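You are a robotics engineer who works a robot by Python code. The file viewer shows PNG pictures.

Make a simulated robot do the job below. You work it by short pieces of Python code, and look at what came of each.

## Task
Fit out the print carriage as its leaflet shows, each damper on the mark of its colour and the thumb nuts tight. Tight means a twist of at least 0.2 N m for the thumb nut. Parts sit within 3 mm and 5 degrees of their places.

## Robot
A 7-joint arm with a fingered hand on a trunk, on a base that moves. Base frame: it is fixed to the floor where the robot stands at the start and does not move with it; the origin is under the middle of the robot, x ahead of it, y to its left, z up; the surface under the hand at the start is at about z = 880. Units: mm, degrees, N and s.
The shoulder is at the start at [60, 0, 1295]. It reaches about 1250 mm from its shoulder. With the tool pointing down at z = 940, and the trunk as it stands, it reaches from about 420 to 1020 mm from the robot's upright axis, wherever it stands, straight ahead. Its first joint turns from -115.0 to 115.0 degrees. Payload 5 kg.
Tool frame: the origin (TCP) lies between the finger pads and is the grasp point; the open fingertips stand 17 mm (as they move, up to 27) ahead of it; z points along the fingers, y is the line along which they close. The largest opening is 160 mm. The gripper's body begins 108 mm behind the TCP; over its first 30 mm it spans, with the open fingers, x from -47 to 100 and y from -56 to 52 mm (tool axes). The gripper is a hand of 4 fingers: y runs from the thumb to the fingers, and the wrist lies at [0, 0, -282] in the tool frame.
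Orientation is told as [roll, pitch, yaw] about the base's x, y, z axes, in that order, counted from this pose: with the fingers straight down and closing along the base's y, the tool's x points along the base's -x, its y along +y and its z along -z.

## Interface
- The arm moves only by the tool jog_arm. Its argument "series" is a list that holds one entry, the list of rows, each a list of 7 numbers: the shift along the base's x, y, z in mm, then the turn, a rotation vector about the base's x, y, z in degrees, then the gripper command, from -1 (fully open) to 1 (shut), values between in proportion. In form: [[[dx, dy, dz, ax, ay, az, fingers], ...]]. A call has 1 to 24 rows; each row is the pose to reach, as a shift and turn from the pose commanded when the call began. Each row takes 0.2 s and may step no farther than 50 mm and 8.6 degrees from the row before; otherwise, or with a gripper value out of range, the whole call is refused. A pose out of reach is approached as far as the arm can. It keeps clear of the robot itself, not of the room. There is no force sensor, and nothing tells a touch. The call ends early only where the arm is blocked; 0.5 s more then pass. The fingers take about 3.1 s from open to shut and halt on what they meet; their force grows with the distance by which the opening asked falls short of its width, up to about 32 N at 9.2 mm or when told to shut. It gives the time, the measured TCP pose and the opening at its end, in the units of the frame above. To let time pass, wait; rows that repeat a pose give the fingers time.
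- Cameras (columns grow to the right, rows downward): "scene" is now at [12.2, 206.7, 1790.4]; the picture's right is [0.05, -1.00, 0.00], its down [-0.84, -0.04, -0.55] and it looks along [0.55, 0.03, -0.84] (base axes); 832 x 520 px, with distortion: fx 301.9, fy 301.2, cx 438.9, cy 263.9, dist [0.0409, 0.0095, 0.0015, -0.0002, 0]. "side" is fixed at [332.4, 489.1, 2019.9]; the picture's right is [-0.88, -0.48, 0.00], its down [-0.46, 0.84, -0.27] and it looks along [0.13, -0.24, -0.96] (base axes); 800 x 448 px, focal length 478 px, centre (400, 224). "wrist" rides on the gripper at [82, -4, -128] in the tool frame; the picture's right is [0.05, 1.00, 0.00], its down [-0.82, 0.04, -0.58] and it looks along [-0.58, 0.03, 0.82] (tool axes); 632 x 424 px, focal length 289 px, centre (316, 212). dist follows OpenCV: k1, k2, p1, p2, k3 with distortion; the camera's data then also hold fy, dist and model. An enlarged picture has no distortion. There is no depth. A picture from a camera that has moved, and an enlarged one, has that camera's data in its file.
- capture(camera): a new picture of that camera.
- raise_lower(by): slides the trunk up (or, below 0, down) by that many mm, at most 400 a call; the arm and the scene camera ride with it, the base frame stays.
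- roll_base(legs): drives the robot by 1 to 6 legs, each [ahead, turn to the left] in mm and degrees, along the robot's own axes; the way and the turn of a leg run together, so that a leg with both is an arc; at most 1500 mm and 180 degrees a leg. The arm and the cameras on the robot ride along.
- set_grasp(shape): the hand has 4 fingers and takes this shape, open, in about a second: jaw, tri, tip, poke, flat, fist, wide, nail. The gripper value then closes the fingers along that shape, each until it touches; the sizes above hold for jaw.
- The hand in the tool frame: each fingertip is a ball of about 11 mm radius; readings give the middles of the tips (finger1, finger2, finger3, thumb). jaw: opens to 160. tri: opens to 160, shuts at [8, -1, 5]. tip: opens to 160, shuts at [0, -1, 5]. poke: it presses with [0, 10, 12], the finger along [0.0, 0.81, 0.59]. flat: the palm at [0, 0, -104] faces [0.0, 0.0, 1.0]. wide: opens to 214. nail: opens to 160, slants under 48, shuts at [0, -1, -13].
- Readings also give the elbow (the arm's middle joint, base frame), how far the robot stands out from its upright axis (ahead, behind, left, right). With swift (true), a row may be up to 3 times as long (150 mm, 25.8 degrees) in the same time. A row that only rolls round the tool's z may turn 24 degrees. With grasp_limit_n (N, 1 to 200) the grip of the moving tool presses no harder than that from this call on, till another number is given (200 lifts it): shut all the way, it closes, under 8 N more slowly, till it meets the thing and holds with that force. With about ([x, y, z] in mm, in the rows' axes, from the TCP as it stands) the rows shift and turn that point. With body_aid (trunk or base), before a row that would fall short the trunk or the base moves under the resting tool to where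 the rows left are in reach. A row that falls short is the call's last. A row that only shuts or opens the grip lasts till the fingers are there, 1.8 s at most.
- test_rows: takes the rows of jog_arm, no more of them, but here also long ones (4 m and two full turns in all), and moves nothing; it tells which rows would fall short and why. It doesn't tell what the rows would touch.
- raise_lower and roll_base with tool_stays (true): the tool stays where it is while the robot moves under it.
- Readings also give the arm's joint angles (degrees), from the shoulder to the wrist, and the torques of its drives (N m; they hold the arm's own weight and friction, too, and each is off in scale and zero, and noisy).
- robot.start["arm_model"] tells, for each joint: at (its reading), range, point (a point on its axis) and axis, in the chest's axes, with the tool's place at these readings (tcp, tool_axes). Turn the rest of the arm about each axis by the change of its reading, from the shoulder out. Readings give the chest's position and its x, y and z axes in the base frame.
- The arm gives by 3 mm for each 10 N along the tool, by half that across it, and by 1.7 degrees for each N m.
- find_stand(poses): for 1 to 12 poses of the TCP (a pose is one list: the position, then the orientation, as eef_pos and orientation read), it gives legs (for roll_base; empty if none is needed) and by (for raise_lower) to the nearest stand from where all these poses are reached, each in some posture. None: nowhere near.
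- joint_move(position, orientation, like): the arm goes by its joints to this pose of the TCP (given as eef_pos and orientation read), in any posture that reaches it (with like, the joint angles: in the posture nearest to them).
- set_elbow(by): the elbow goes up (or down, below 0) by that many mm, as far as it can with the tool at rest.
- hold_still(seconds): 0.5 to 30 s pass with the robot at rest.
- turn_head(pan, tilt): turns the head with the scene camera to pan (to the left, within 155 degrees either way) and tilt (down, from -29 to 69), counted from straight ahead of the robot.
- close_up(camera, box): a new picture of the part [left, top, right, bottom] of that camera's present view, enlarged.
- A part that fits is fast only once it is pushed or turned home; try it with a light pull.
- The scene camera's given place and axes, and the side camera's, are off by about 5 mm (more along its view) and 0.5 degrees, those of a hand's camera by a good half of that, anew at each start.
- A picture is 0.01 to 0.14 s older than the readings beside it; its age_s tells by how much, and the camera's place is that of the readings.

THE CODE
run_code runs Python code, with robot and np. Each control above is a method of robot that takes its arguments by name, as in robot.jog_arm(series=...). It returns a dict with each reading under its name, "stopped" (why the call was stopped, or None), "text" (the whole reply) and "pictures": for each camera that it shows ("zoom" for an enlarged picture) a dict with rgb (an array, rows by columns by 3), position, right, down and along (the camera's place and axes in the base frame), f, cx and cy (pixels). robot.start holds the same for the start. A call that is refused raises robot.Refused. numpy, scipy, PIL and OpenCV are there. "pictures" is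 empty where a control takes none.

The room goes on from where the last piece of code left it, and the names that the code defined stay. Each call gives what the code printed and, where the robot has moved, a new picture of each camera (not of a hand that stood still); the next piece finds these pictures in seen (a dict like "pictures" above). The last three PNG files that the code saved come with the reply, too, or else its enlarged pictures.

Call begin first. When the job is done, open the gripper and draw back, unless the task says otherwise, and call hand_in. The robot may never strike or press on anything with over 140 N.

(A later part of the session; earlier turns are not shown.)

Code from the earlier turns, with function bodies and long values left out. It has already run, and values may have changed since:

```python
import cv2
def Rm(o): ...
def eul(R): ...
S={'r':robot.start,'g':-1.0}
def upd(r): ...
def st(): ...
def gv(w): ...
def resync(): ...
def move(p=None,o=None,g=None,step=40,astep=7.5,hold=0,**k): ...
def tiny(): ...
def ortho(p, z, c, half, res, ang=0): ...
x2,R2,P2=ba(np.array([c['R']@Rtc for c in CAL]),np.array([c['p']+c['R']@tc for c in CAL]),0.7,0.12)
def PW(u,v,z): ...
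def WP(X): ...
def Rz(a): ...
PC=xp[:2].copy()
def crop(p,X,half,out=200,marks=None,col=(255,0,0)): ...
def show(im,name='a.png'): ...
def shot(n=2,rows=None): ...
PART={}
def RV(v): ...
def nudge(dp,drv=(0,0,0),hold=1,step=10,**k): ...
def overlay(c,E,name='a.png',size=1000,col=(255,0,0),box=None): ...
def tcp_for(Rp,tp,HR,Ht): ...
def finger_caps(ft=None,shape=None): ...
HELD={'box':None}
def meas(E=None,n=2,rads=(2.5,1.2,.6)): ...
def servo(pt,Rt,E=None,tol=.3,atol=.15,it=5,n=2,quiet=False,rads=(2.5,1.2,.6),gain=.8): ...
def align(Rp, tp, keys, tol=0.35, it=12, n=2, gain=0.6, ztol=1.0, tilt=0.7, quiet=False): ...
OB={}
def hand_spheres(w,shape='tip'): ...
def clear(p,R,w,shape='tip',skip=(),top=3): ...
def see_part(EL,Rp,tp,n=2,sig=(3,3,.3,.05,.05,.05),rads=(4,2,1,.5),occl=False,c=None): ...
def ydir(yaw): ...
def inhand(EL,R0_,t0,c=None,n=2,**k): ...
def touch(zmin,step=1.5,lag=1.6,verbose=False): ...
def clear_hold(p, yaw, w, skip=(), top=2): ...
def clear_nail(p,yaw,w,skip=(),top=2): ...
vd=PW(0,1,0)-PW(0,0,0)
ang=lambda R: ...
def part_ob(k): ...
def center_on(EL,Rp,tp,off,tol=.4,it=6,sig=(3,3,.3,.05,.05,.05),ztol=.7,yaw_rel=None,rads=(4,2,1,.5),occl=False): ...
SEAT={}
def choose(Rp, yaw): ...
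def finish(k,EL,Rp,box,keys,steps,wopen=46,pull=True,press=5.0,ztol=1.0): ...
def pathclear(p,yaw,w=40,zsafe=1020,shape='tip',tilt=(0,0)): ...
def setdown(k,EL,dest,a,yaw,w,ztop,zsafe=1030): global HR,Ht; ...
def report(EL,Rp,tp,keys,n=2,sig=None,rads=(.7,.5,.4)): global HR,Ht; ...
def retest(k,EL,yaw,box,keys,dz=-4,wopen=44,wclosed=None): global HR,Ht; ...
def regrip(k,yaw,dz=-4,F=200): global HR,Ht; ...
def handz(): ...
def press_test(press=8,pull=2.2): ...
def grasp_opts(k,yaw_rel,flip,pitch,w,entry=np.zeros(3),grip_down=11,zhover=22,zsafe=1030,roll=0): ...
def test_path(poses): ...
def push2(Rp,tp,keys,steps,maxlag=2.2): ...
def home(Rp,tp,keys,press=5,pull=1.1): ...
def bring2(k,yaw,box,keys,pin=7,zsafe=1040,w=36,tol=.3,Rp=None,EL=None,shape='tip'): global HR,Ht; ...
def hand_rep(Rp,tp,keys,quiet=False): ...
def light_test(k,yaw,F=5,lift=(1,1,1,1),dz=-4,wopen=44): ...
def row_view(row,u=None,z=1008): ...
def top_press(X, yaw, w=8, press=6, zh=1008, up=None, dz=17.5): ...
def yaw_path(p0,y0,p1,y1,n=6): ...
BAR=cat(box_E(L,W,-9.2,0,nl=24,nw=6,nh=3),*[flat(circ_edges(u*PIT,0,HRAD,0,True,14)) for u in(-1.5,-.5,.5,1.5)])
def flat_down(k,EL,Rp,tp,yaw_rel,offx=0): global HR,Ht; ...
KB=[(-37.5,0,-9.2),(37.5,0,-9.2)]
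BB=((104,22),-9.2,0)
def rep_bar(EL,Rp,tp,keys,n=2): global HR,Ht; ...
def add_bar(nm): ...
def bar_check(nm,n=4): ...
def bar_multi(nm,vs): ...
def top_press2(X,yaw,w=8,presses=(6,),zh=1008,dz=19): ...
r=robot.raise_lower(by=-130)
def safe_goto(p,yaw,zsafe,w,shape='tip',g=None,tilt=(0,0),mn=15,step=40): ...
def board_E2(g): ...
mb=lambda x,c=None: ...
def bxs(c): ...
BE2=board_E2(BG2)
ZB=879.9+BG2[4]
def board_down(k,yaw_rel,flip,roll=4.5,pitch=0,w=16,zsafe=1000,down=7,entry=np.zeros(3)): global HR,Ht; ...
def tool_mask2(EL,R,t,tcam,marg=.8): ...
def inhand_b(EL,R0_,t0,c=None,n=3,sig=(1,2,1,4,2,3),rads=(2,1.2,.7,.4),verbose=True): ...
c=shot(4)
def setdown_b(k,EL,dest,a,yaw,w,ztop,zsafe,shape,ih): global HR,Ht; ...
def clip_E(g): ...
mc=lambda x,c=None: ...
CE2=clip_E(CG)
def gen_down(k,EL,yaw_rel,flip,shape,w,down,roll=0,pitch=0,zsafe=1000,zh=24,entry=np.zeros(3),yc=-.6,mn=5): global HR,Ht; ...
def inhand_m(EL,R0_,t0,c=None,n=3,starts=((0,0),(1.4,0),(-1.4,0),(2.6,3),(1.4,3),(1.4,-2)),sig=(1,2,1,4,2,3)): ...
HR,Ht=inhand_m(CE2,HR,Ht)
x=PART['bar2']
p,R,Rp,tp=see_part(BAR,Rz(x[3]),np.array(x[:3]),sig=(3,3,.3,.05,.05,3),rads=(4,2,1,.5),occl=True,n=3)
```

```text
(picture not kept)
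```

```python
tiny()
r=robot.set_elbow(by=220); upd(r); resync(); print(r['joint angles'],r['elbow'],r["joints allow a turn about the tool's z of"]); S['yaw']=131
move(np.r_[x[:2],975],[0,0,x[3]],hold=2); st()
c=shot(4); x2=PART['board2']
p,R,Rp2,tp2=see_part(BE2,Rz(x2[3]),np.array(x2[:3]),sig=(3,3,.3,.05,.05,3),rads=(4,2,1,.5),occl=True,c=c); print(tp2,ang(Rp2),S['pinf']['inl'],S['pinf']['n'])
show(crop(c,np.r_[x2[:2],905],45,600,marks=S['pE'][0]))
```

```text
Traceback (most recent call last):
  File "code162", line 2, in <module>
    r=robot.set_elbow(by=220); upd(r); resync(); print(r['joint angles'],r['elbow'],r["joints allow a turn about the tool's z of"]); S['yaw']=131
                                                                                    ~^^^^^^^^^^^^^^^^^^^^^^^^^^^^^^^^^^^^^^^^^^^^^
KeyError: "joints allow a turn about the tool's z of"
at 2077 s; pictures: scene, wrist, side, t.png
```

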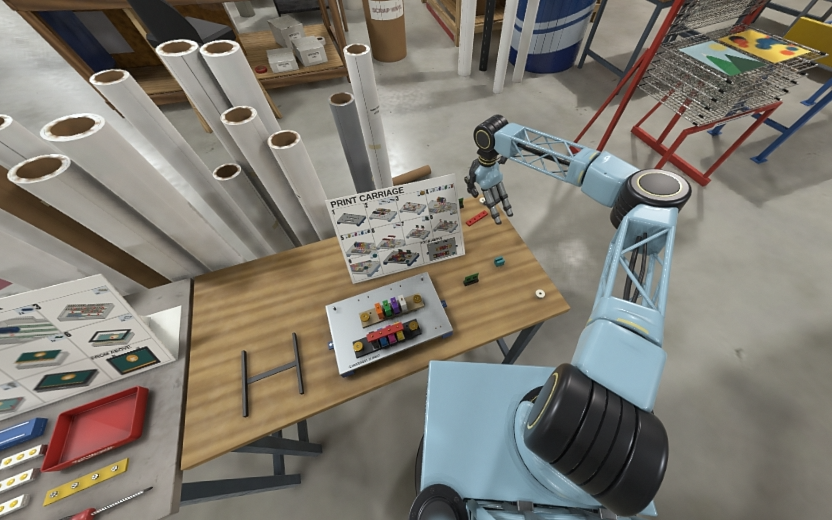

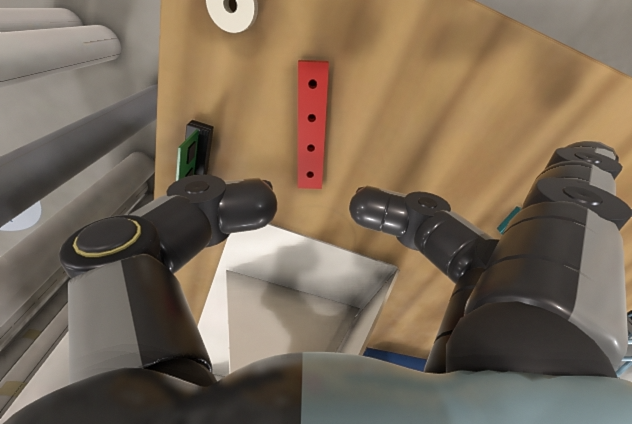

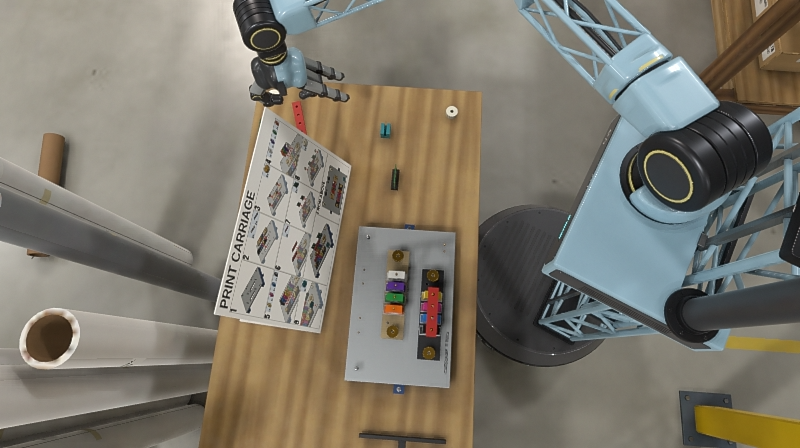

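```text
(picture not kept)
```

```python
tiny()
print(r['text']); S['yaw']=131
print(test_path([(np.r_[x[:2],975],[0,0,x[3]]),(np.r_[x[:2],878],[0,0,x[3]])]))
```

```text
t: 2076.7
eef_pos: [847.5, 89.3, 982.8]
orientation: [-0.5, 0.2, 130.8]
gripper_width: 36.4
shape: nail
fingertips: [[30.2, 121.3, -12.1], [0.2, 27.9, -12.0], [-29.9, 124.0, -14.1], [-0.5, -30.9, -14.2]]
joint angles: [31.5, 89.4, 82.7, 80.1, -88.4, 82.5, -172.4]
joint torques: [-2.97, -40.63, 23.03, 1.46, 0.42, 0.3, -0.26]
elbow: [504.9, -225.4, 1322.0]
out of reach, approached as far as the arm can: row 1
trunk travel left (down, up): [-650.0, 340.0]
robot x, y, heading: [-1.4, -2.8, -0.2]
stands out: [926.0, 310.0, 350.0, 350.0]
chest position: [-0.1, -0.2, 1322.4]
chest axes: [[1.0, 0.0, -0.0004], [0.0, 1.0, 0.0], [0.0004, 0.0, 1.0]]
head pan, tilt: [2.7, 56.7]
would fall short: row 1, 2 (row 1: joint 7 at its end (1 is at the shoulder); short by 7.0 mm and 1.0 degrees; another posture of the arm reaches the last pose; with body_aid the robot looks for a place from which the rows are in reach)
fingertips at the last pose, as now bent (base frame): [[777.0, -11.0, 891.0], [826.0, 74.0, 891.0], [735.0, 32.0, 893.0], [870.0, 113.0, 893.0]]
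at 2077 s; pictures: scene, wrist, side, t.png
```

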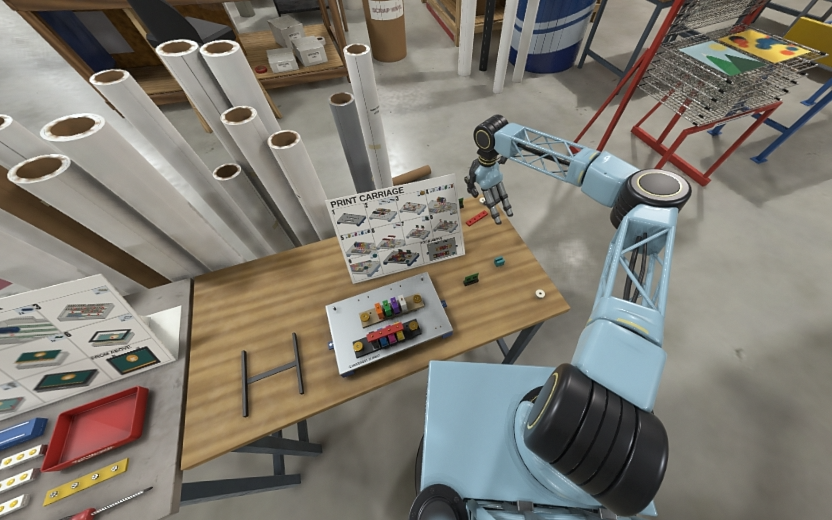

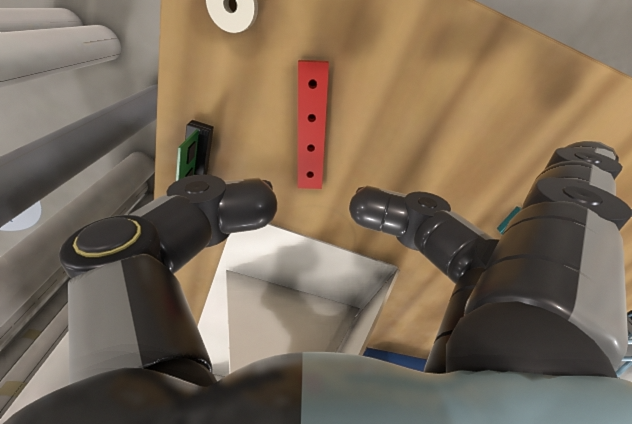

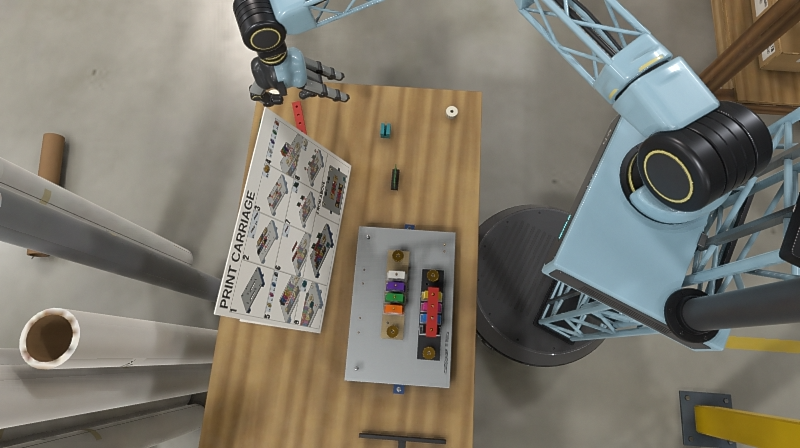

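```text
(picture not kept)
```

```python
tiny()
q=PW(490,110,1015)
safe_goto(q,100,1015,36,'nail',mn=15)
print(min(clear(q,yy,36,'nail',top=1)[0] for yy in range(-230,101,10)))
move(q,[0,0,-228.2+30]); st(); print(S['r']['elbow'])
print(test_path([(np.r_[x[:2],1000],[0,0,x[3]]),(np.r_[x[:2],878],[0,0,x[3]])]))
```

```text
clear path (49.8, 'leaflet') down (inf, 'H1') up (49.8, 'leaflet')
(48.3, 'leaflet')
t 2088.2 pos [685.2, -14.9, 1016.5] ori [0.1, 0.0, 161.8] w 36.4 q [51.2, 76.4, 76.4, 109.5, -81.3, 73.0, 163.6] tq [-3.3, -34.26, 24.28, -1.13, 0.48, 0.0, -0.35]
[400.5, -353.3, 1429.2]
every row is in reach
fingertips at the last pose, as now bent (base frame): [[777.0, -11.0, 891.0], [826.0, 74.0, 891.0], [735.0, 32.0, 893.0], [870.0, 113.0, 893.0]]
at 2088 s; pictures: scene, wrist, side, t.png
```

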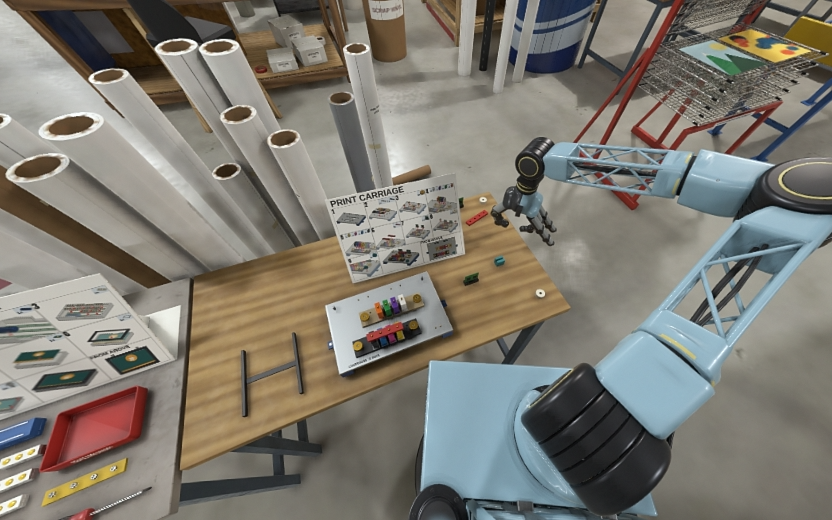

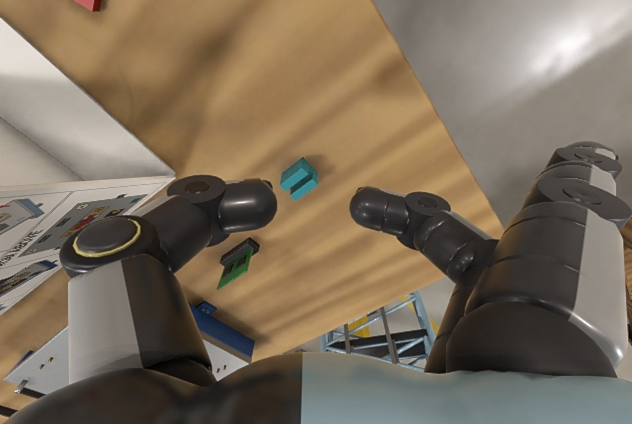

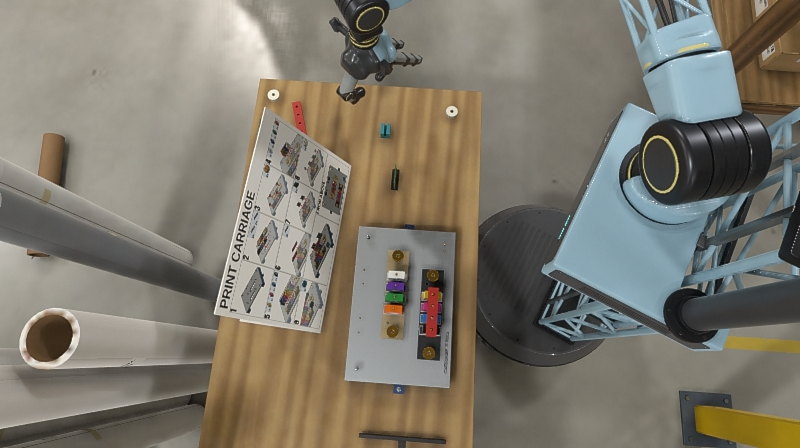

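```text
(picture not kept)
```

```python
tiny()
r=robot.set_elbow(by=200); upd(r); resync(); print(r['joint angles'],r['elbow']); S['yaw']=-198.2
safe_goto(np.r_[x[:2],975],x[3]-360,1000,36,'nail',mn=10); st(); print(S['r']['elbow'])
c=shot(4); x2=PART['board2']
p,R,Rp2,tp2=see_part(BE2,Rz(x2[3]),np.array(x2[:3]),sig=(3,3,.3,.05,.05,3),rads=(4,2,1,.5),occl=True,c=c); print(tp2,ang(Rp2),S['pinf']['inl'],S['pinf']['n'])
show(crop(c,np.r_[x2[:2],905],45,600,marks=S['pE'][0]))
```

```text
[31.8, 47.9, 40.2, 109.5, -47.3, 40.8, 145.2] [412.2, -185.7, 1628.6]
clear path (47.5, 'leaflet') down (47.9, 'leaflet') up (99, '')
t 2093.0 pos [850.4, 93.4, 976.2] ori [-0.2, 0.2, 131.8] w 36.4 q [5.2, 58.5, 19.9, 78.8, -23.6, 46.6, 160.3] tq [-3.59, -42.4, 7.79, -12.53, 0.2, -0.07, -0.29]
[506.4, -25.4, 1545.0]
[905.41 174.28 929.55] 115.20163188921448 1.0 85
at 2093 s; pictures: scene, wrist, side, t.png, a.png
```

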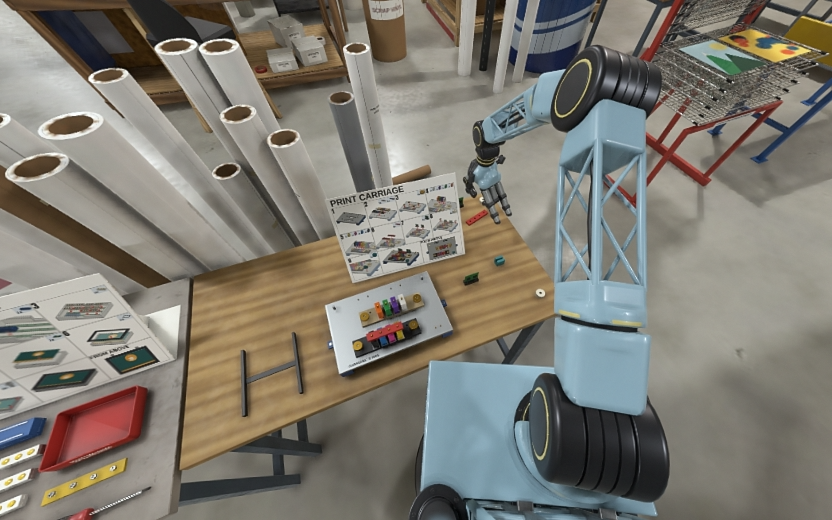

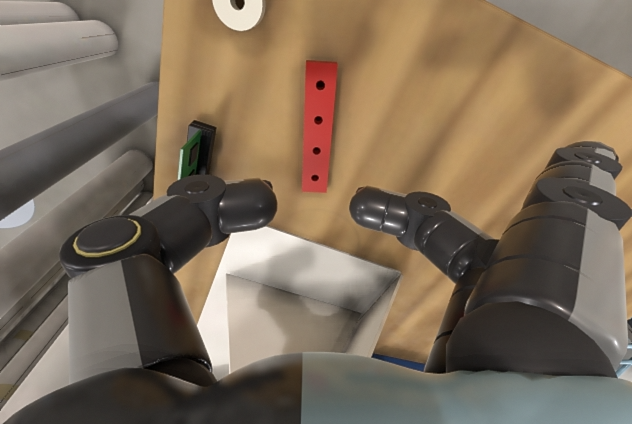

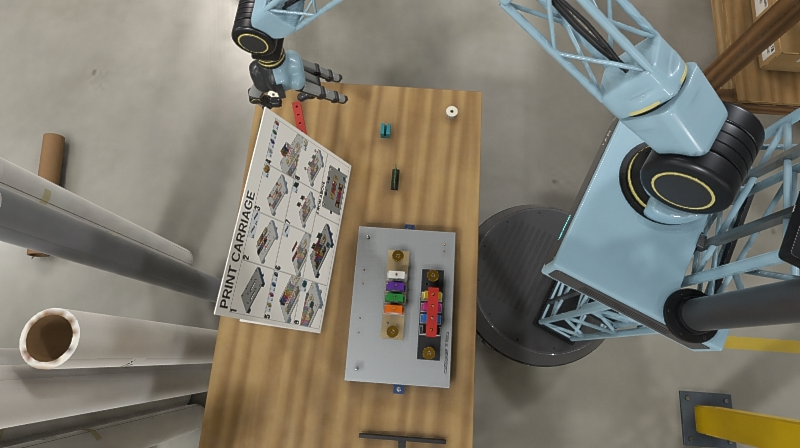

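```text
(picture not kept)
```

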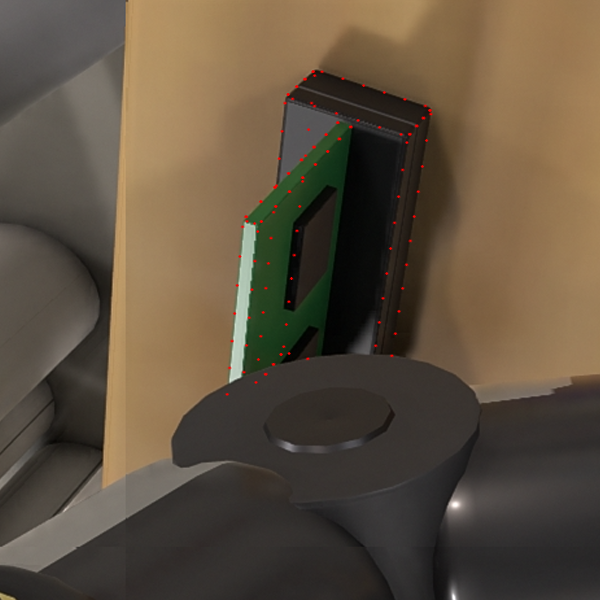

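```python
tiny()
PART['board2']=np.r_[tp2[:2],ZB,ang(Rp2)]; part_ob('board2')
move(g=gv(45),hold=3); print(S['r']['fingertips'],S['r']['gripper_width'])
p,R,Rp,tp=see_part(BAR,Rz(x[3]),np.array(x[:3]),sig=(3,3,.3,.05,.05,3),rads=(4,2,1,.5),occl=True,n=3); print(tp,ang(Rp),S['pinf']['inl'])
yaw=ang(Rp)-360; OFF=ydir(yaw)*9.0; z=889.2
print(clear(np.r_[tp[:2],879]+OFF,yaw,45,'nail',skip=['bar2']))
move(np.r_[tp[:2],915]+OFF,[0,0,yaw],step=15,hold=1); sg=(2,2,.05,.05,.05,2)
p,R,Rp,tp=center_on(BAR,Rp,np.r_[tp[:2],z],OFF+[0,0,915-z],sig=sg,tol=.7,it=3,ztol=2,yaw_rel=0,occl=True)
move(np.r_[S['cp'][:2],895],step=7,hold=1)
p,R,Rp,tp=center_on(BAR,Rp,np.r_[tp[:2],z],OFF+[0,0,895-z],sig=sg,tol=.5,it=4,ztol=2,yaw_rel=0,occl=True); st()
show(cv2.resize(shot(2)['rgb'],(1264,848)))
```

```text
[[30.2, 121.3, -12.1], [-0.1, 32.8, -11.7], [-29.9, 124.0, -14.1], [0.2, -34.7, -12.6]] 46.5
[848.39  91.69 888.81] 131.79815127930098 1.0
[(8.3, 'board2'), (53.8, 'roller1'), (62.3, 'leaflet')]
centred 2 [ 0.45  0.28 -0.64] dyaw -0.0 part [847.8   91.89 889.22] inl 0.98
centred 1 [-0.07  0.47 -0.44] dyaw -0.0 part [846.78  92.21 889.18] inl 0.99
t 2098.6 pos [839.3, 86.0, 896.1] ori [-0.2, 0.2, 131.8] w 46.5 q [2.6, 63.4, 14.4, 78.8, -20.3, 40.2, 157.9] tq [-3.84, -43.95, 5.74, -11.09, 0.32, 0.13, -0.16]
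at 2099 s; pictures: scene, wrist, side, t.png, a.png
```

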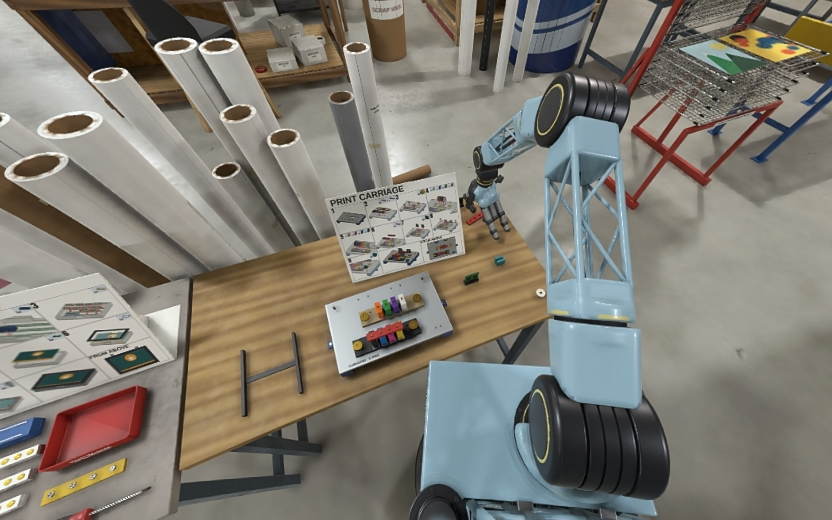

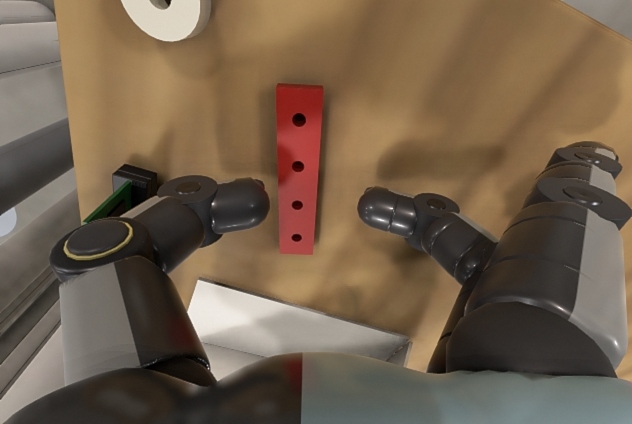

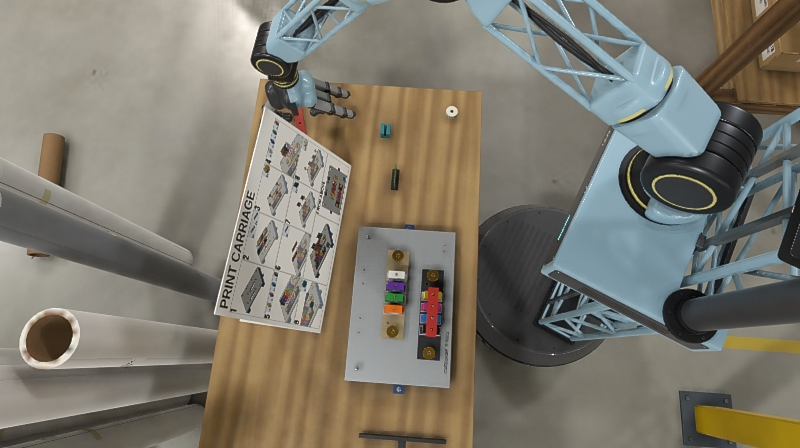

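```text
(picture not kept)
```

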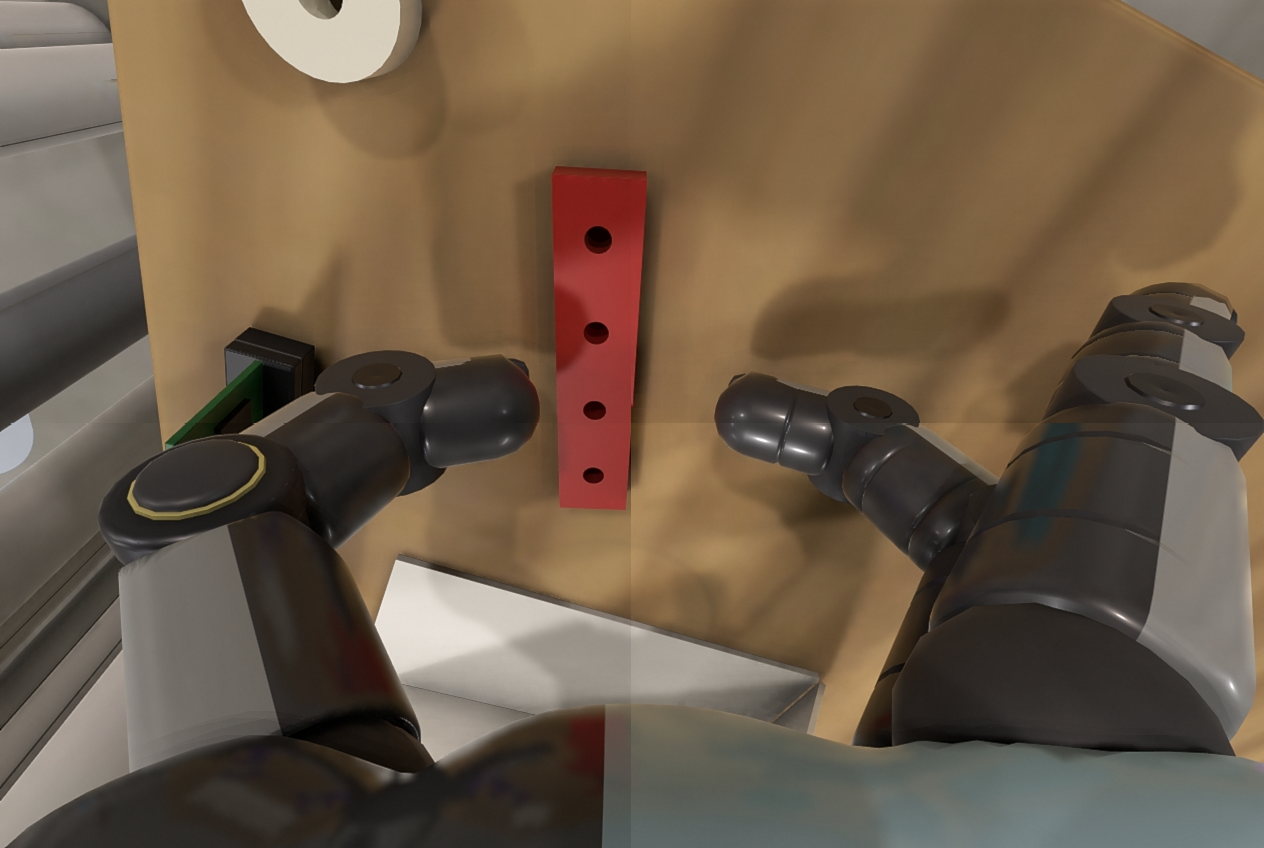

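```python
tiny()
move(np.r_[S['cp'][:2],883],step=6,hold=1)
p,R,Rp,tp=center_on(BAR,Rp,np.r_[tp[:2],z],OFF+[0,0,882.5-z],sig=sg,tol=.6,it=4,ztol=1.5,yaw_rel=0,occl=True); l0=(p-S['cp'])[2]
p=touch(873,step=1.2,lag=l0+1.7)
p,R,Rp,tp=see_part(BAR,Rp,np.r_[tp[:2],z],sig=sg,n=2,occl=True); HR=R.T@Rp; Ht=R.T@(tp-p); print('down',p,p-S['cp'],Ht)
move(g=1,hold=8,grasp_limit_n=5); print(S['r']['gripper_width'],S['r']['fingertips'])
HR,Ht=inhand(BAR,HR,np.array([Ht[0],-2.2,Ht[2]]),sig=(2,2,2,3,3,3),rads=(4,2,1,.5))
nudge([0,0,8],step=8); nudge(ydir(yaw)*12+[0,0,8],step=8); HR,Ht=inhand(BAR,HR,Ht,sig=(1,2,3,8,5,3),rads=(3,2,1,.5)); print(S['r']['gripper_width'],eul(HR))
im=overlay(S['tcam'],S['hE'],box=(.3,0,.7,.7),size=600)
```

```text
centred 0 [-0.45  0.01  0.15] dyaw -0.0 part [846.95  93.03 889.14] inl 0.96
down [842.43  87.94 877.81] [1.49 2.94 2.01] [  0.2   -7.7  -11.31]
17.6 [[30.0, 116.8, -9.1], [0.1, 16.7, -11.2], [-30.0, 117.7, -9.0], [-0.2, -24.1, -14.0]]
in hand t [ -0.36  -2.29 -10.81] tilt [ 0.13 -0.1  -0.09] n 117 inl 1.00
in hand t [ -0.38  -2.33 -10.31] tilt [-2.79 -0.17 -0.09] n 116 inl 0.99
16.3 [-2.79 -0.17 -0.09]
at 2108 s; pictures: scene, wrist, side, t.png, a.png
```

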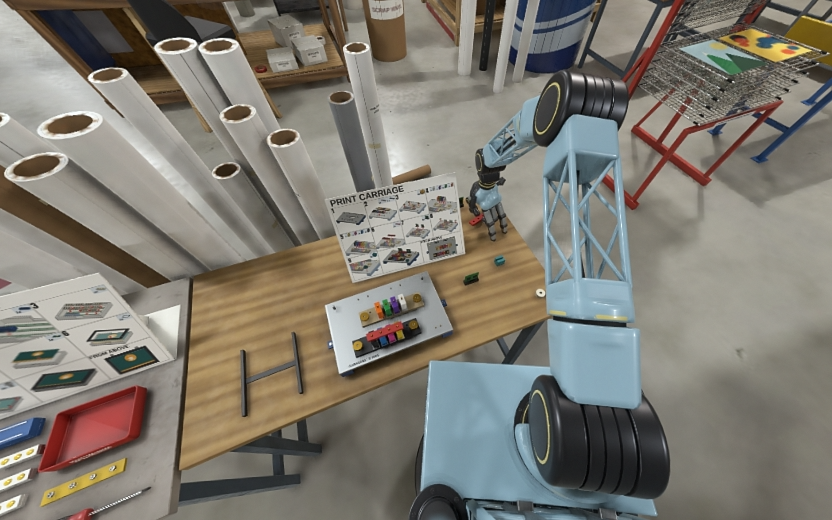

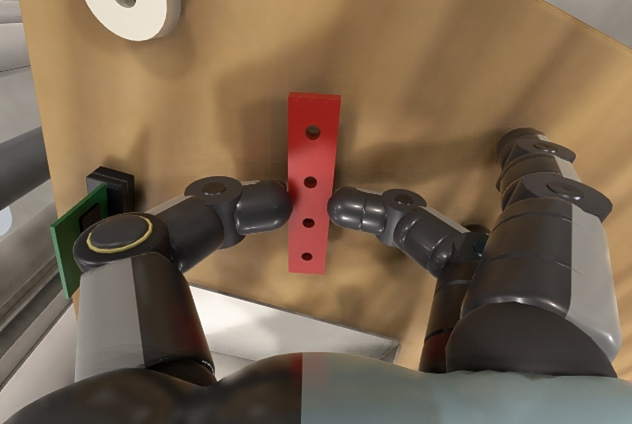

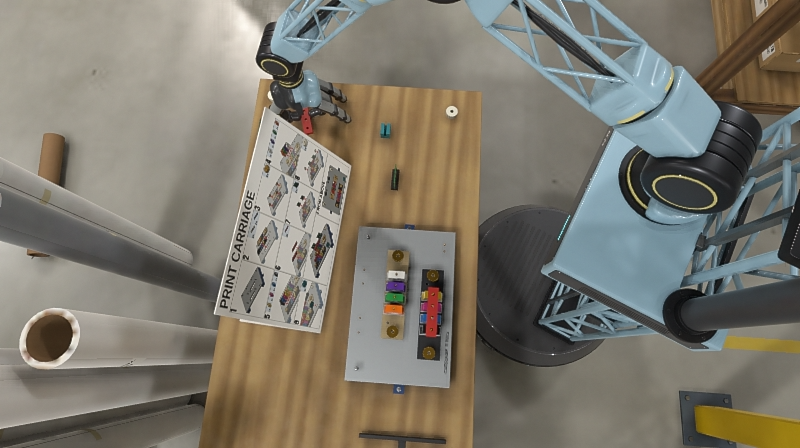

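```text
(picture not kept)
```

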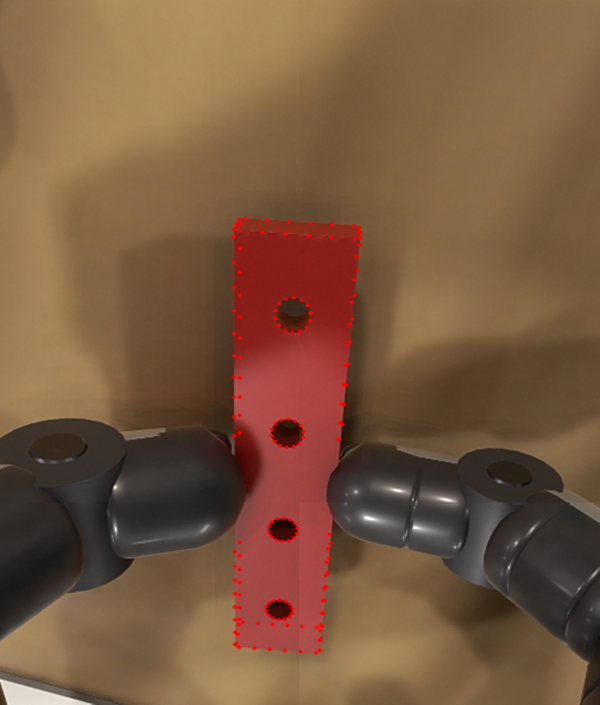

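```python
tiny()
del OB['bar2']
move(S['cp']+np.r_[ydir(yaw)[:2]*40,25],step=12,grasp_limit_n=4)
safe_goto(PW(450,110,975),-200,975,22,'nail',mn=12,step=25)
HR,Ht=inhand(BAR,HR,Ht,sig=(1,2,3,8,5,3),rads=(3,2,1,.5)); print(S['r']['gripper_width'],eul(HR),S['r']['t'])
assert Ht[2]<-5.5
safe_goto(PW(270,-10,1030),-65.6,1010,22,'nail',mn=12,step=25)
HR,Ht=inhand(BAR,HR,Ht,sig=(1,2,3,8,5,3),rads=(3,2,1,.5)); print(S['r']['gripper_width'],eul(HR),S['r']['t'])
R0_,tp=SEAT['barR']; Rp=choose(R0_,-65.6); pt,Rt=tcp_for(Rp,tp,HR,Ht); e=eul(Rt); print(pt,e)
def clear_nailR(p,R,w,skip=(),top=3):
    ft=np.array([[30,96,5],[0,w/2+10.3,-13],[-30,96,5],[0,-(w/2+13),-15]]); C=np.vstack([finger_caps(ft,'nail'),hand_spheres(w,'nail')]); X=np.array(p)+C[:,:3]@R.T
    return sorted((round(float((T_.query(X,distance_upper_bound=120)[0]-C[:,3]).min()),1),k) for k,T_ in OB.items() if k not in skip)[:top]
for w in (17,30): print(w,clear_nailR(pt,Rt,w,['white','purple','green','orange']))
```

```text
clear path (60.6, 'leaflet') down (70.4, 'clip') up (48.4, 'clip')
in hand t [-0.36 -2.13 -9.61] tilt [-1.08 -0.39 -0.08] n 116 inl 0.99
16.4 [-1.08 -0.39 -0.08] 2112.0
clear path (78.6, 'leaflet') down (104.6, 'board1') up (78.7, 'leaflet')
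in hand t [-0.39 -2.13 -9.49] tilt [-1.38 -0.35 -0.1 ] n 116 inl 0.99
16.4 [-1.38 -0.35 -0.1 ] 2117.6
[407.71 376.18 969.57] [ -1.38   0.34 -66.07]
17 [(15.5, 'yellow'), (16.6, 'barF'), (20.4, 'pink')]
30 [(11.1, 'yellow'), (11.3, 'barF'), (16.6, 'pink')]
at 2118 s; pictures: scene, wrist, side, t.png
```

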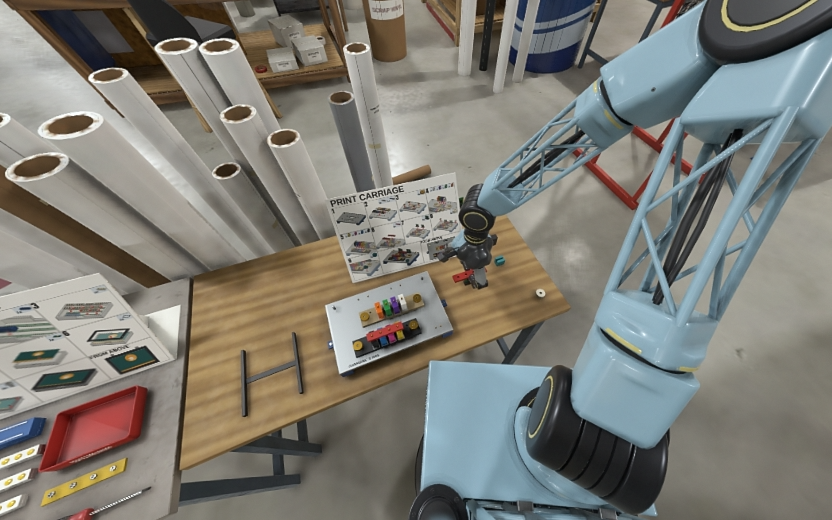

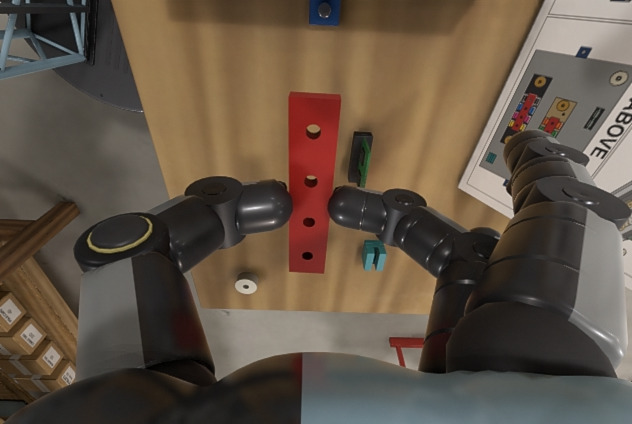

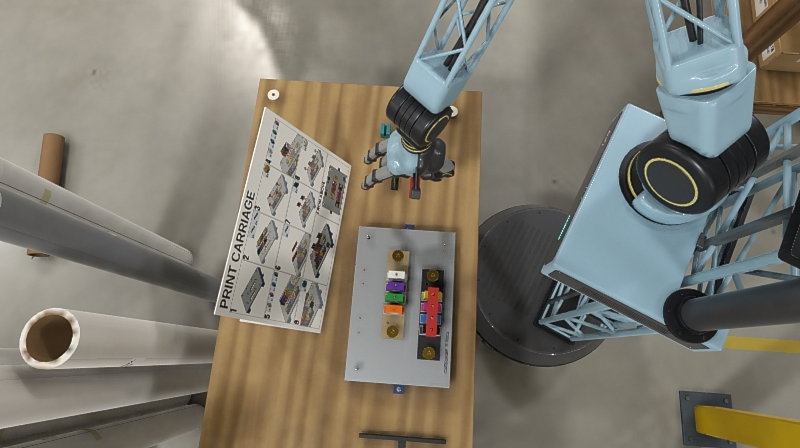

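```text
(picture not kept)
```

```python
tiny()
HELD['box']=BB
safe_goto(pt+[0,0,24],e[2],1020,22,'nail',tilt=e[:2],mn=10,step=25)
ea,lag=rep_bar(BAR,Rp,tp,KB)
align(Rp,tp+[0,0,18],KB,tol=.8,ztol=1,it=3)
align(Rp,tp+[0,0,15],KB,tol=.35,ztol=.8,it=8)
ea,lag=rep_bar(BAR,Rp,tp,KB); l0=lag[2]
for d in [1.5,1.5,1.5,1.5,2,2,2,2,1.5,1.5]:
    H0=Ht.copy(); nudge([0,0,-d]); ea,lag=rep_bar(BAR,Rp,tp,KB)
    if lag[2]>l0+1.8 or np.linalg.norm(Ht-H0)>1 or abs(ea[0,2]-ea[1,2])>2.5 or ea[:,2].mean()<.5: break
im=overlay(S['tcam'],S['hE'],box=(.3,0,.7,.7),size=700)
```

```text
clear path (42.0, 'white') down (20.4, 'green') up (99, '')
off [-0.22  1.15 23.05 -0.22  1.06 22.33] rot [ 0.4  0.6 -0.1] Ht [-0.29 -2.08 -9.77] roll -1.2 lag -1.6 inl 0.97 0.99 t 2121.3
align 1 it True err [-0.45 -0.55 -0.43 -0.44 -0.55 -0.52] rot [0.07 0.   0.  ] n 234 inl 0.88
align 8 it False err [ 0.33  0.16 -0.08  0.4   0.19 -0.22] rot [ 0.12 -0.    0.05] n 223 inl 0.94
off [ 0.8  -0.24 14.16  0.79 -0.75 14.33] rot [ 1.1 -2.7 -0.4] Ht [-1.07 -2.62 -8.85] roll -4.1 lag -0.0 inl 0.94 0.85 t 2127.5
off [ 0.27  3.29  9.91  0.13  3.37 14.57] rot [  5.2 -20.2   0.7] Ht [-0.06 -2.09 -8.87] roll -21.7 lag -1.1 inl 0.94 0.78 t 2128.0
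at 2128 s; pictures: scene, wrist, side, t.png, a.png
```

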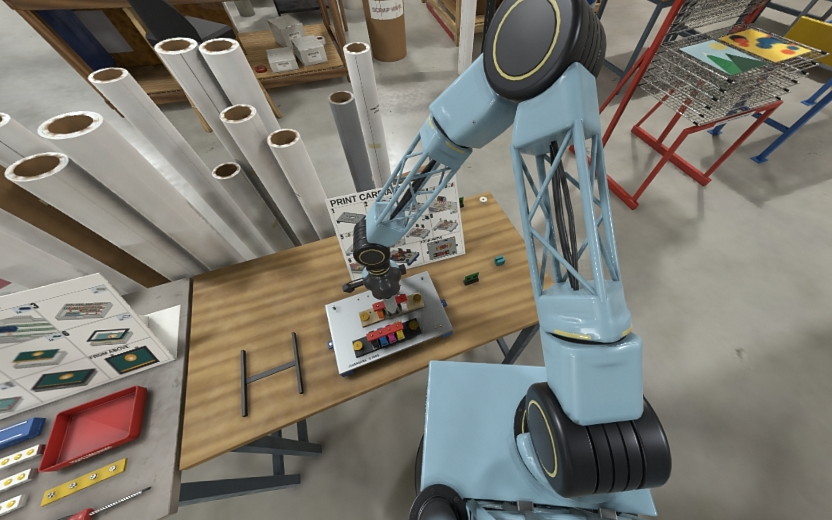

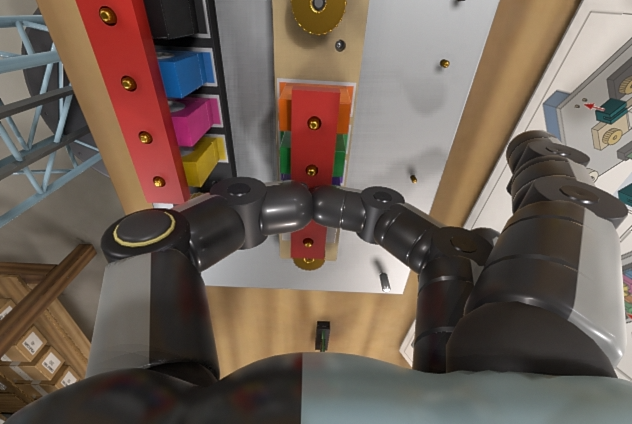

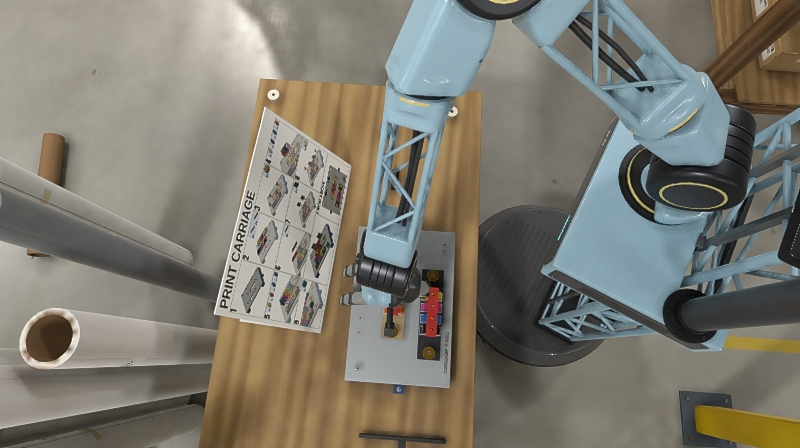

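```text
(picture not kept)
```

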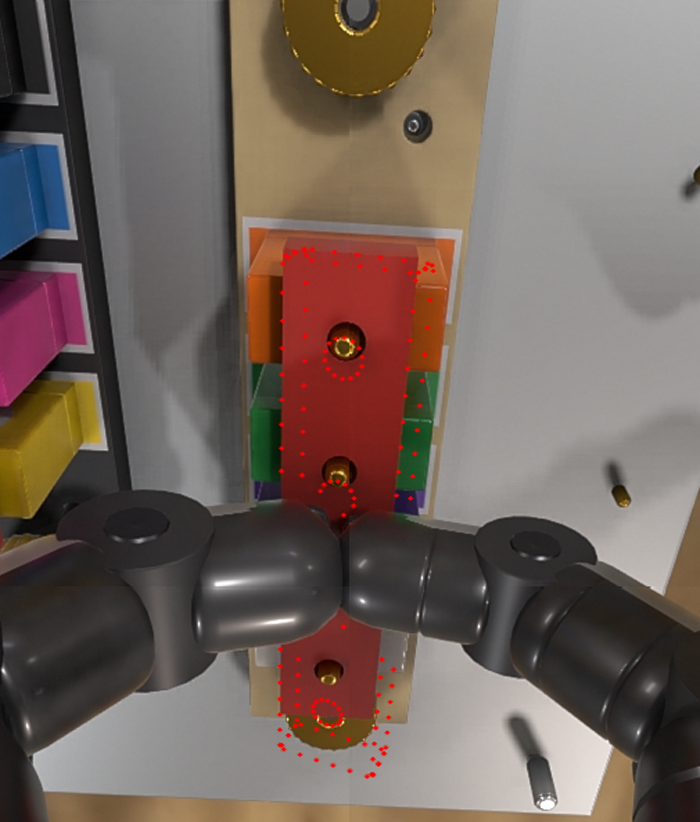

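```python
tiny()
HELD['box']=None
nudge([0,0,25],step=8); move(np.r_[S['cp'][:2],1030],[0,0,-65.6],g=gv(70),hold=5,grasp_limit_n=15); add_bar('barR')
bar_check('barR'); vs=[S['cam']]
safe_goto(PW(20,-30,1050),24.4,1050,70,'nail',mn=15)
upd(robot.set_grasp(shape='tip')); S['g']=-1; move(g=gv(70),hold=5); meas(n=4); vs.append(S['cam'])
bar_multi('barR',vs)
tpb=SEAT['barR'][1]
show(np.vstack([ortho(c,979.1,tpb,(60,20),.12,24.4)[0] for c in vs]))
```

```text
barR [-0.03  0.07] dz 0.15 rot -0.31 54 1.00
clear path (50.1, 'orange') down (58.0, 'barF') up (53.8, 'barF')
barR [-0.06  0.07] dz 0.01 rot -0.32 [103.87  22.01] 92 0.96
at 2140 s; pictures: scene, wrist, side, t.png, a.png
```

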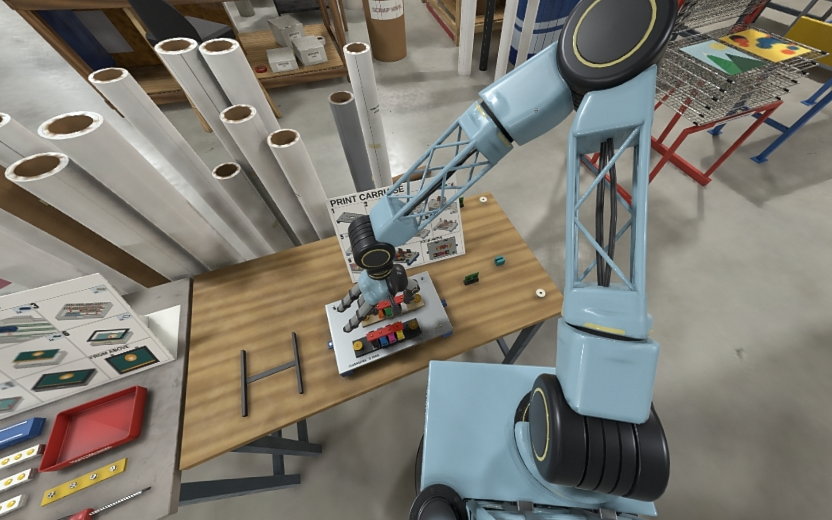

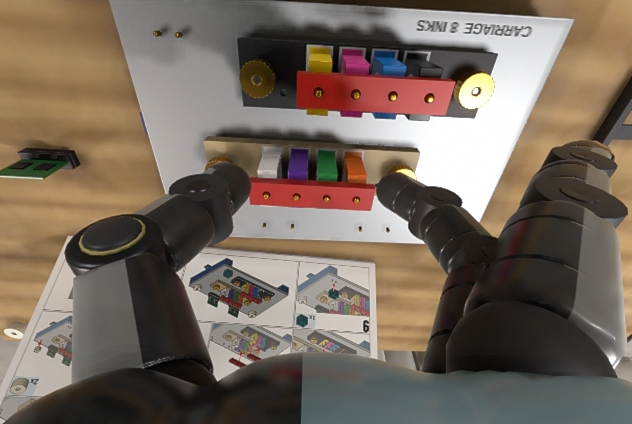

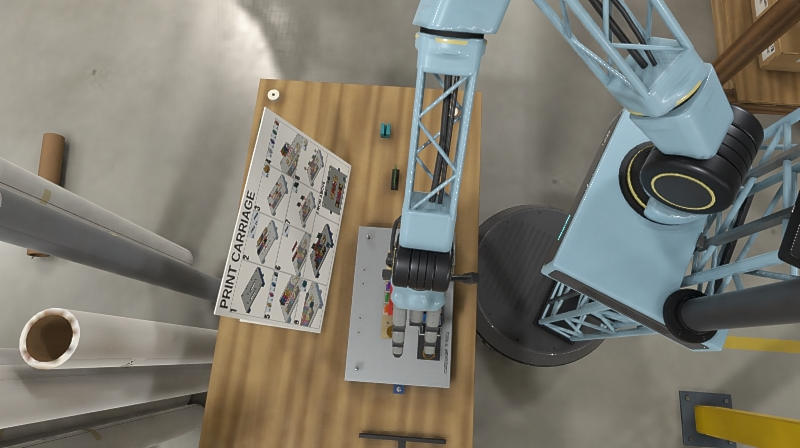

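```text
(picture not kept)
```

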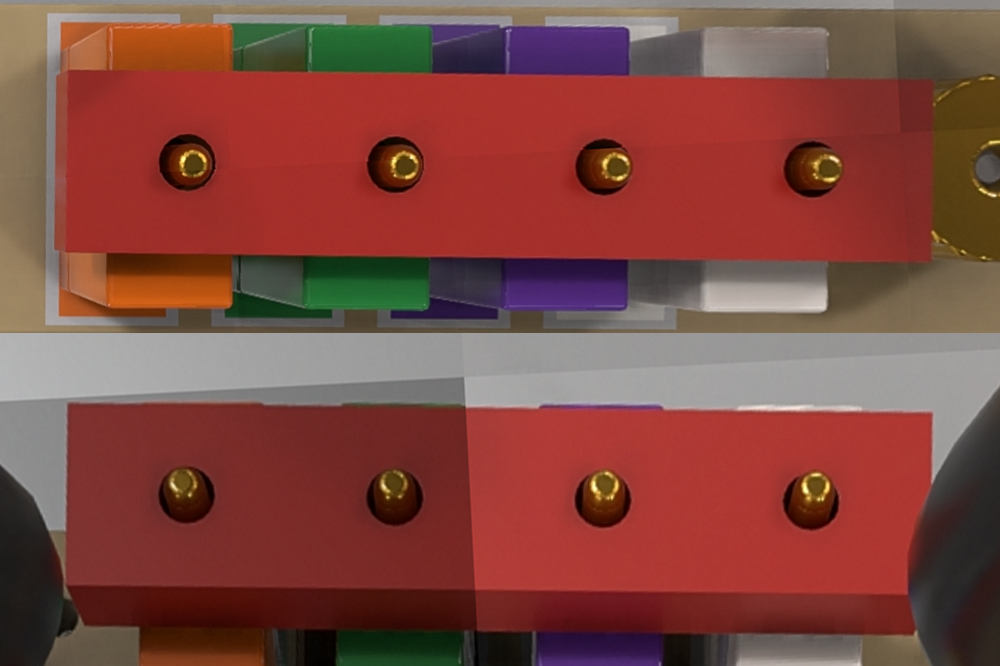

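```python
tiny()
def nudge_test(nm,yaw,dv,F=1.5,dz=7.6):
    R0_,tp=SEAT[nm]; Rt=Rm([0,0,yaw]); pt=tp+[0,0,dz]+ydir(yaw)*.5+np.r_[np.array(vd)[:2]*dv,0]
    safe_goto(pt+[0,0,25],yaw,1030,36,'tip',g=gv(36),mn=10); print(clear_hold(pt,yaw,22,[nm],4))
    servo(pt+[0,0,8],Rt,tol=.5,atol=.6,it=4,quiet=True); nudge([0,0,-8],step=4); p,R=servo(pt,Rt,tol=.4,atol=.6,it=5,quiet=True); print('at',WP(p-tp+[*PC,0]))
    bar_check(nm,3)
    move(g=1,hold=10,grasp_limit_n=F); print(S['r']['gripper_width'],np.array(S['r']['fingertips'])[[1,3]]); bar_check(nm,3)
    move(g=gv(36),hold=4); bar_check(nm,3); nudge([0,0,30],step=10); bar_check(nm,4)
nudge_test('barR',-65.6,2.0)
```

```text
clear path (35.7, 'barR') down (19.3, 'barR') up (99, '')
[(-0.4, 'purple'), (-0.3, 'green'), (18.6, 'white'), (18.9, 'orange')]
at [-0.04  2.18  7.49]
barR [-0.25  0.14] dz 0.33 rot -0.29 54 1.00
19.4 [[  0.1  18.4   5.7]
 [  0.1 -23.9   3.6]]
barR [-0.16  1.09] dz 0.28 rot -0.03 43 0.98
barR [-0.25  1.05] dz 0.36 rot -0.04 54 1.00
barR [-0.06  1.09] dz 0.30 rot -0.03 54 1.00
at 2153 s; pictures: scene, wrist, side, t.png
```

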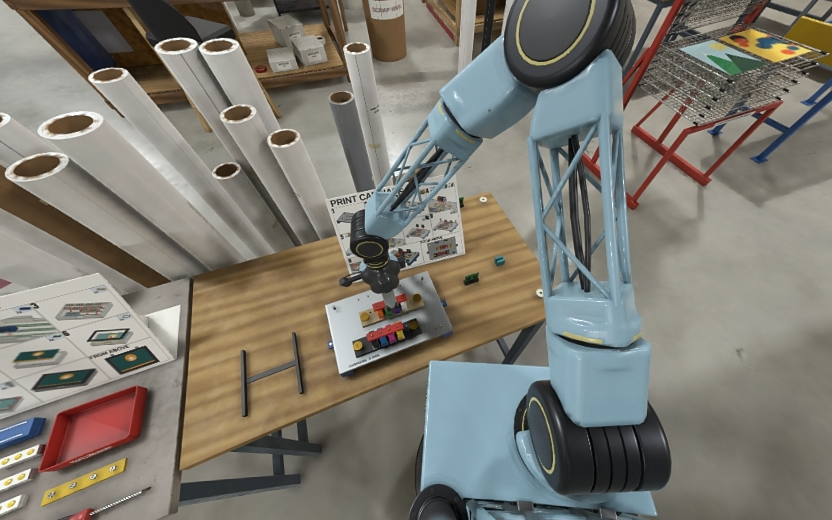

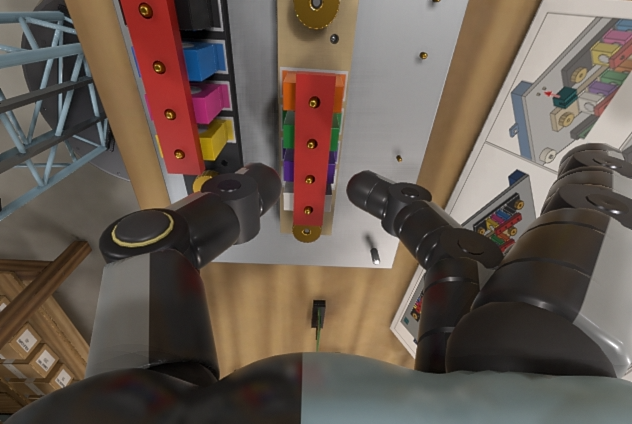

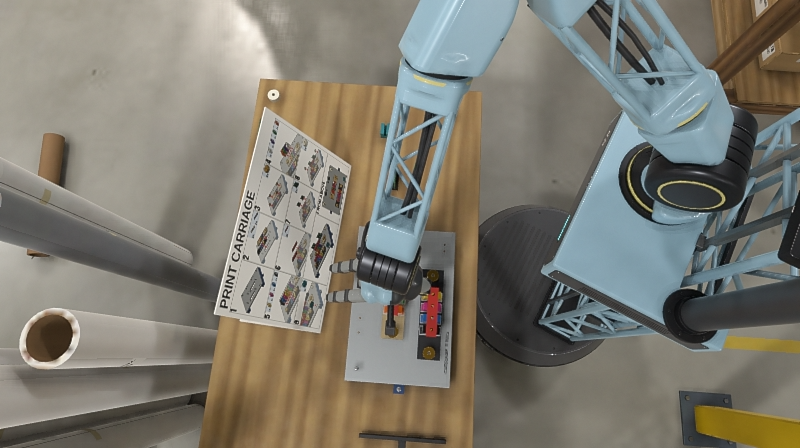

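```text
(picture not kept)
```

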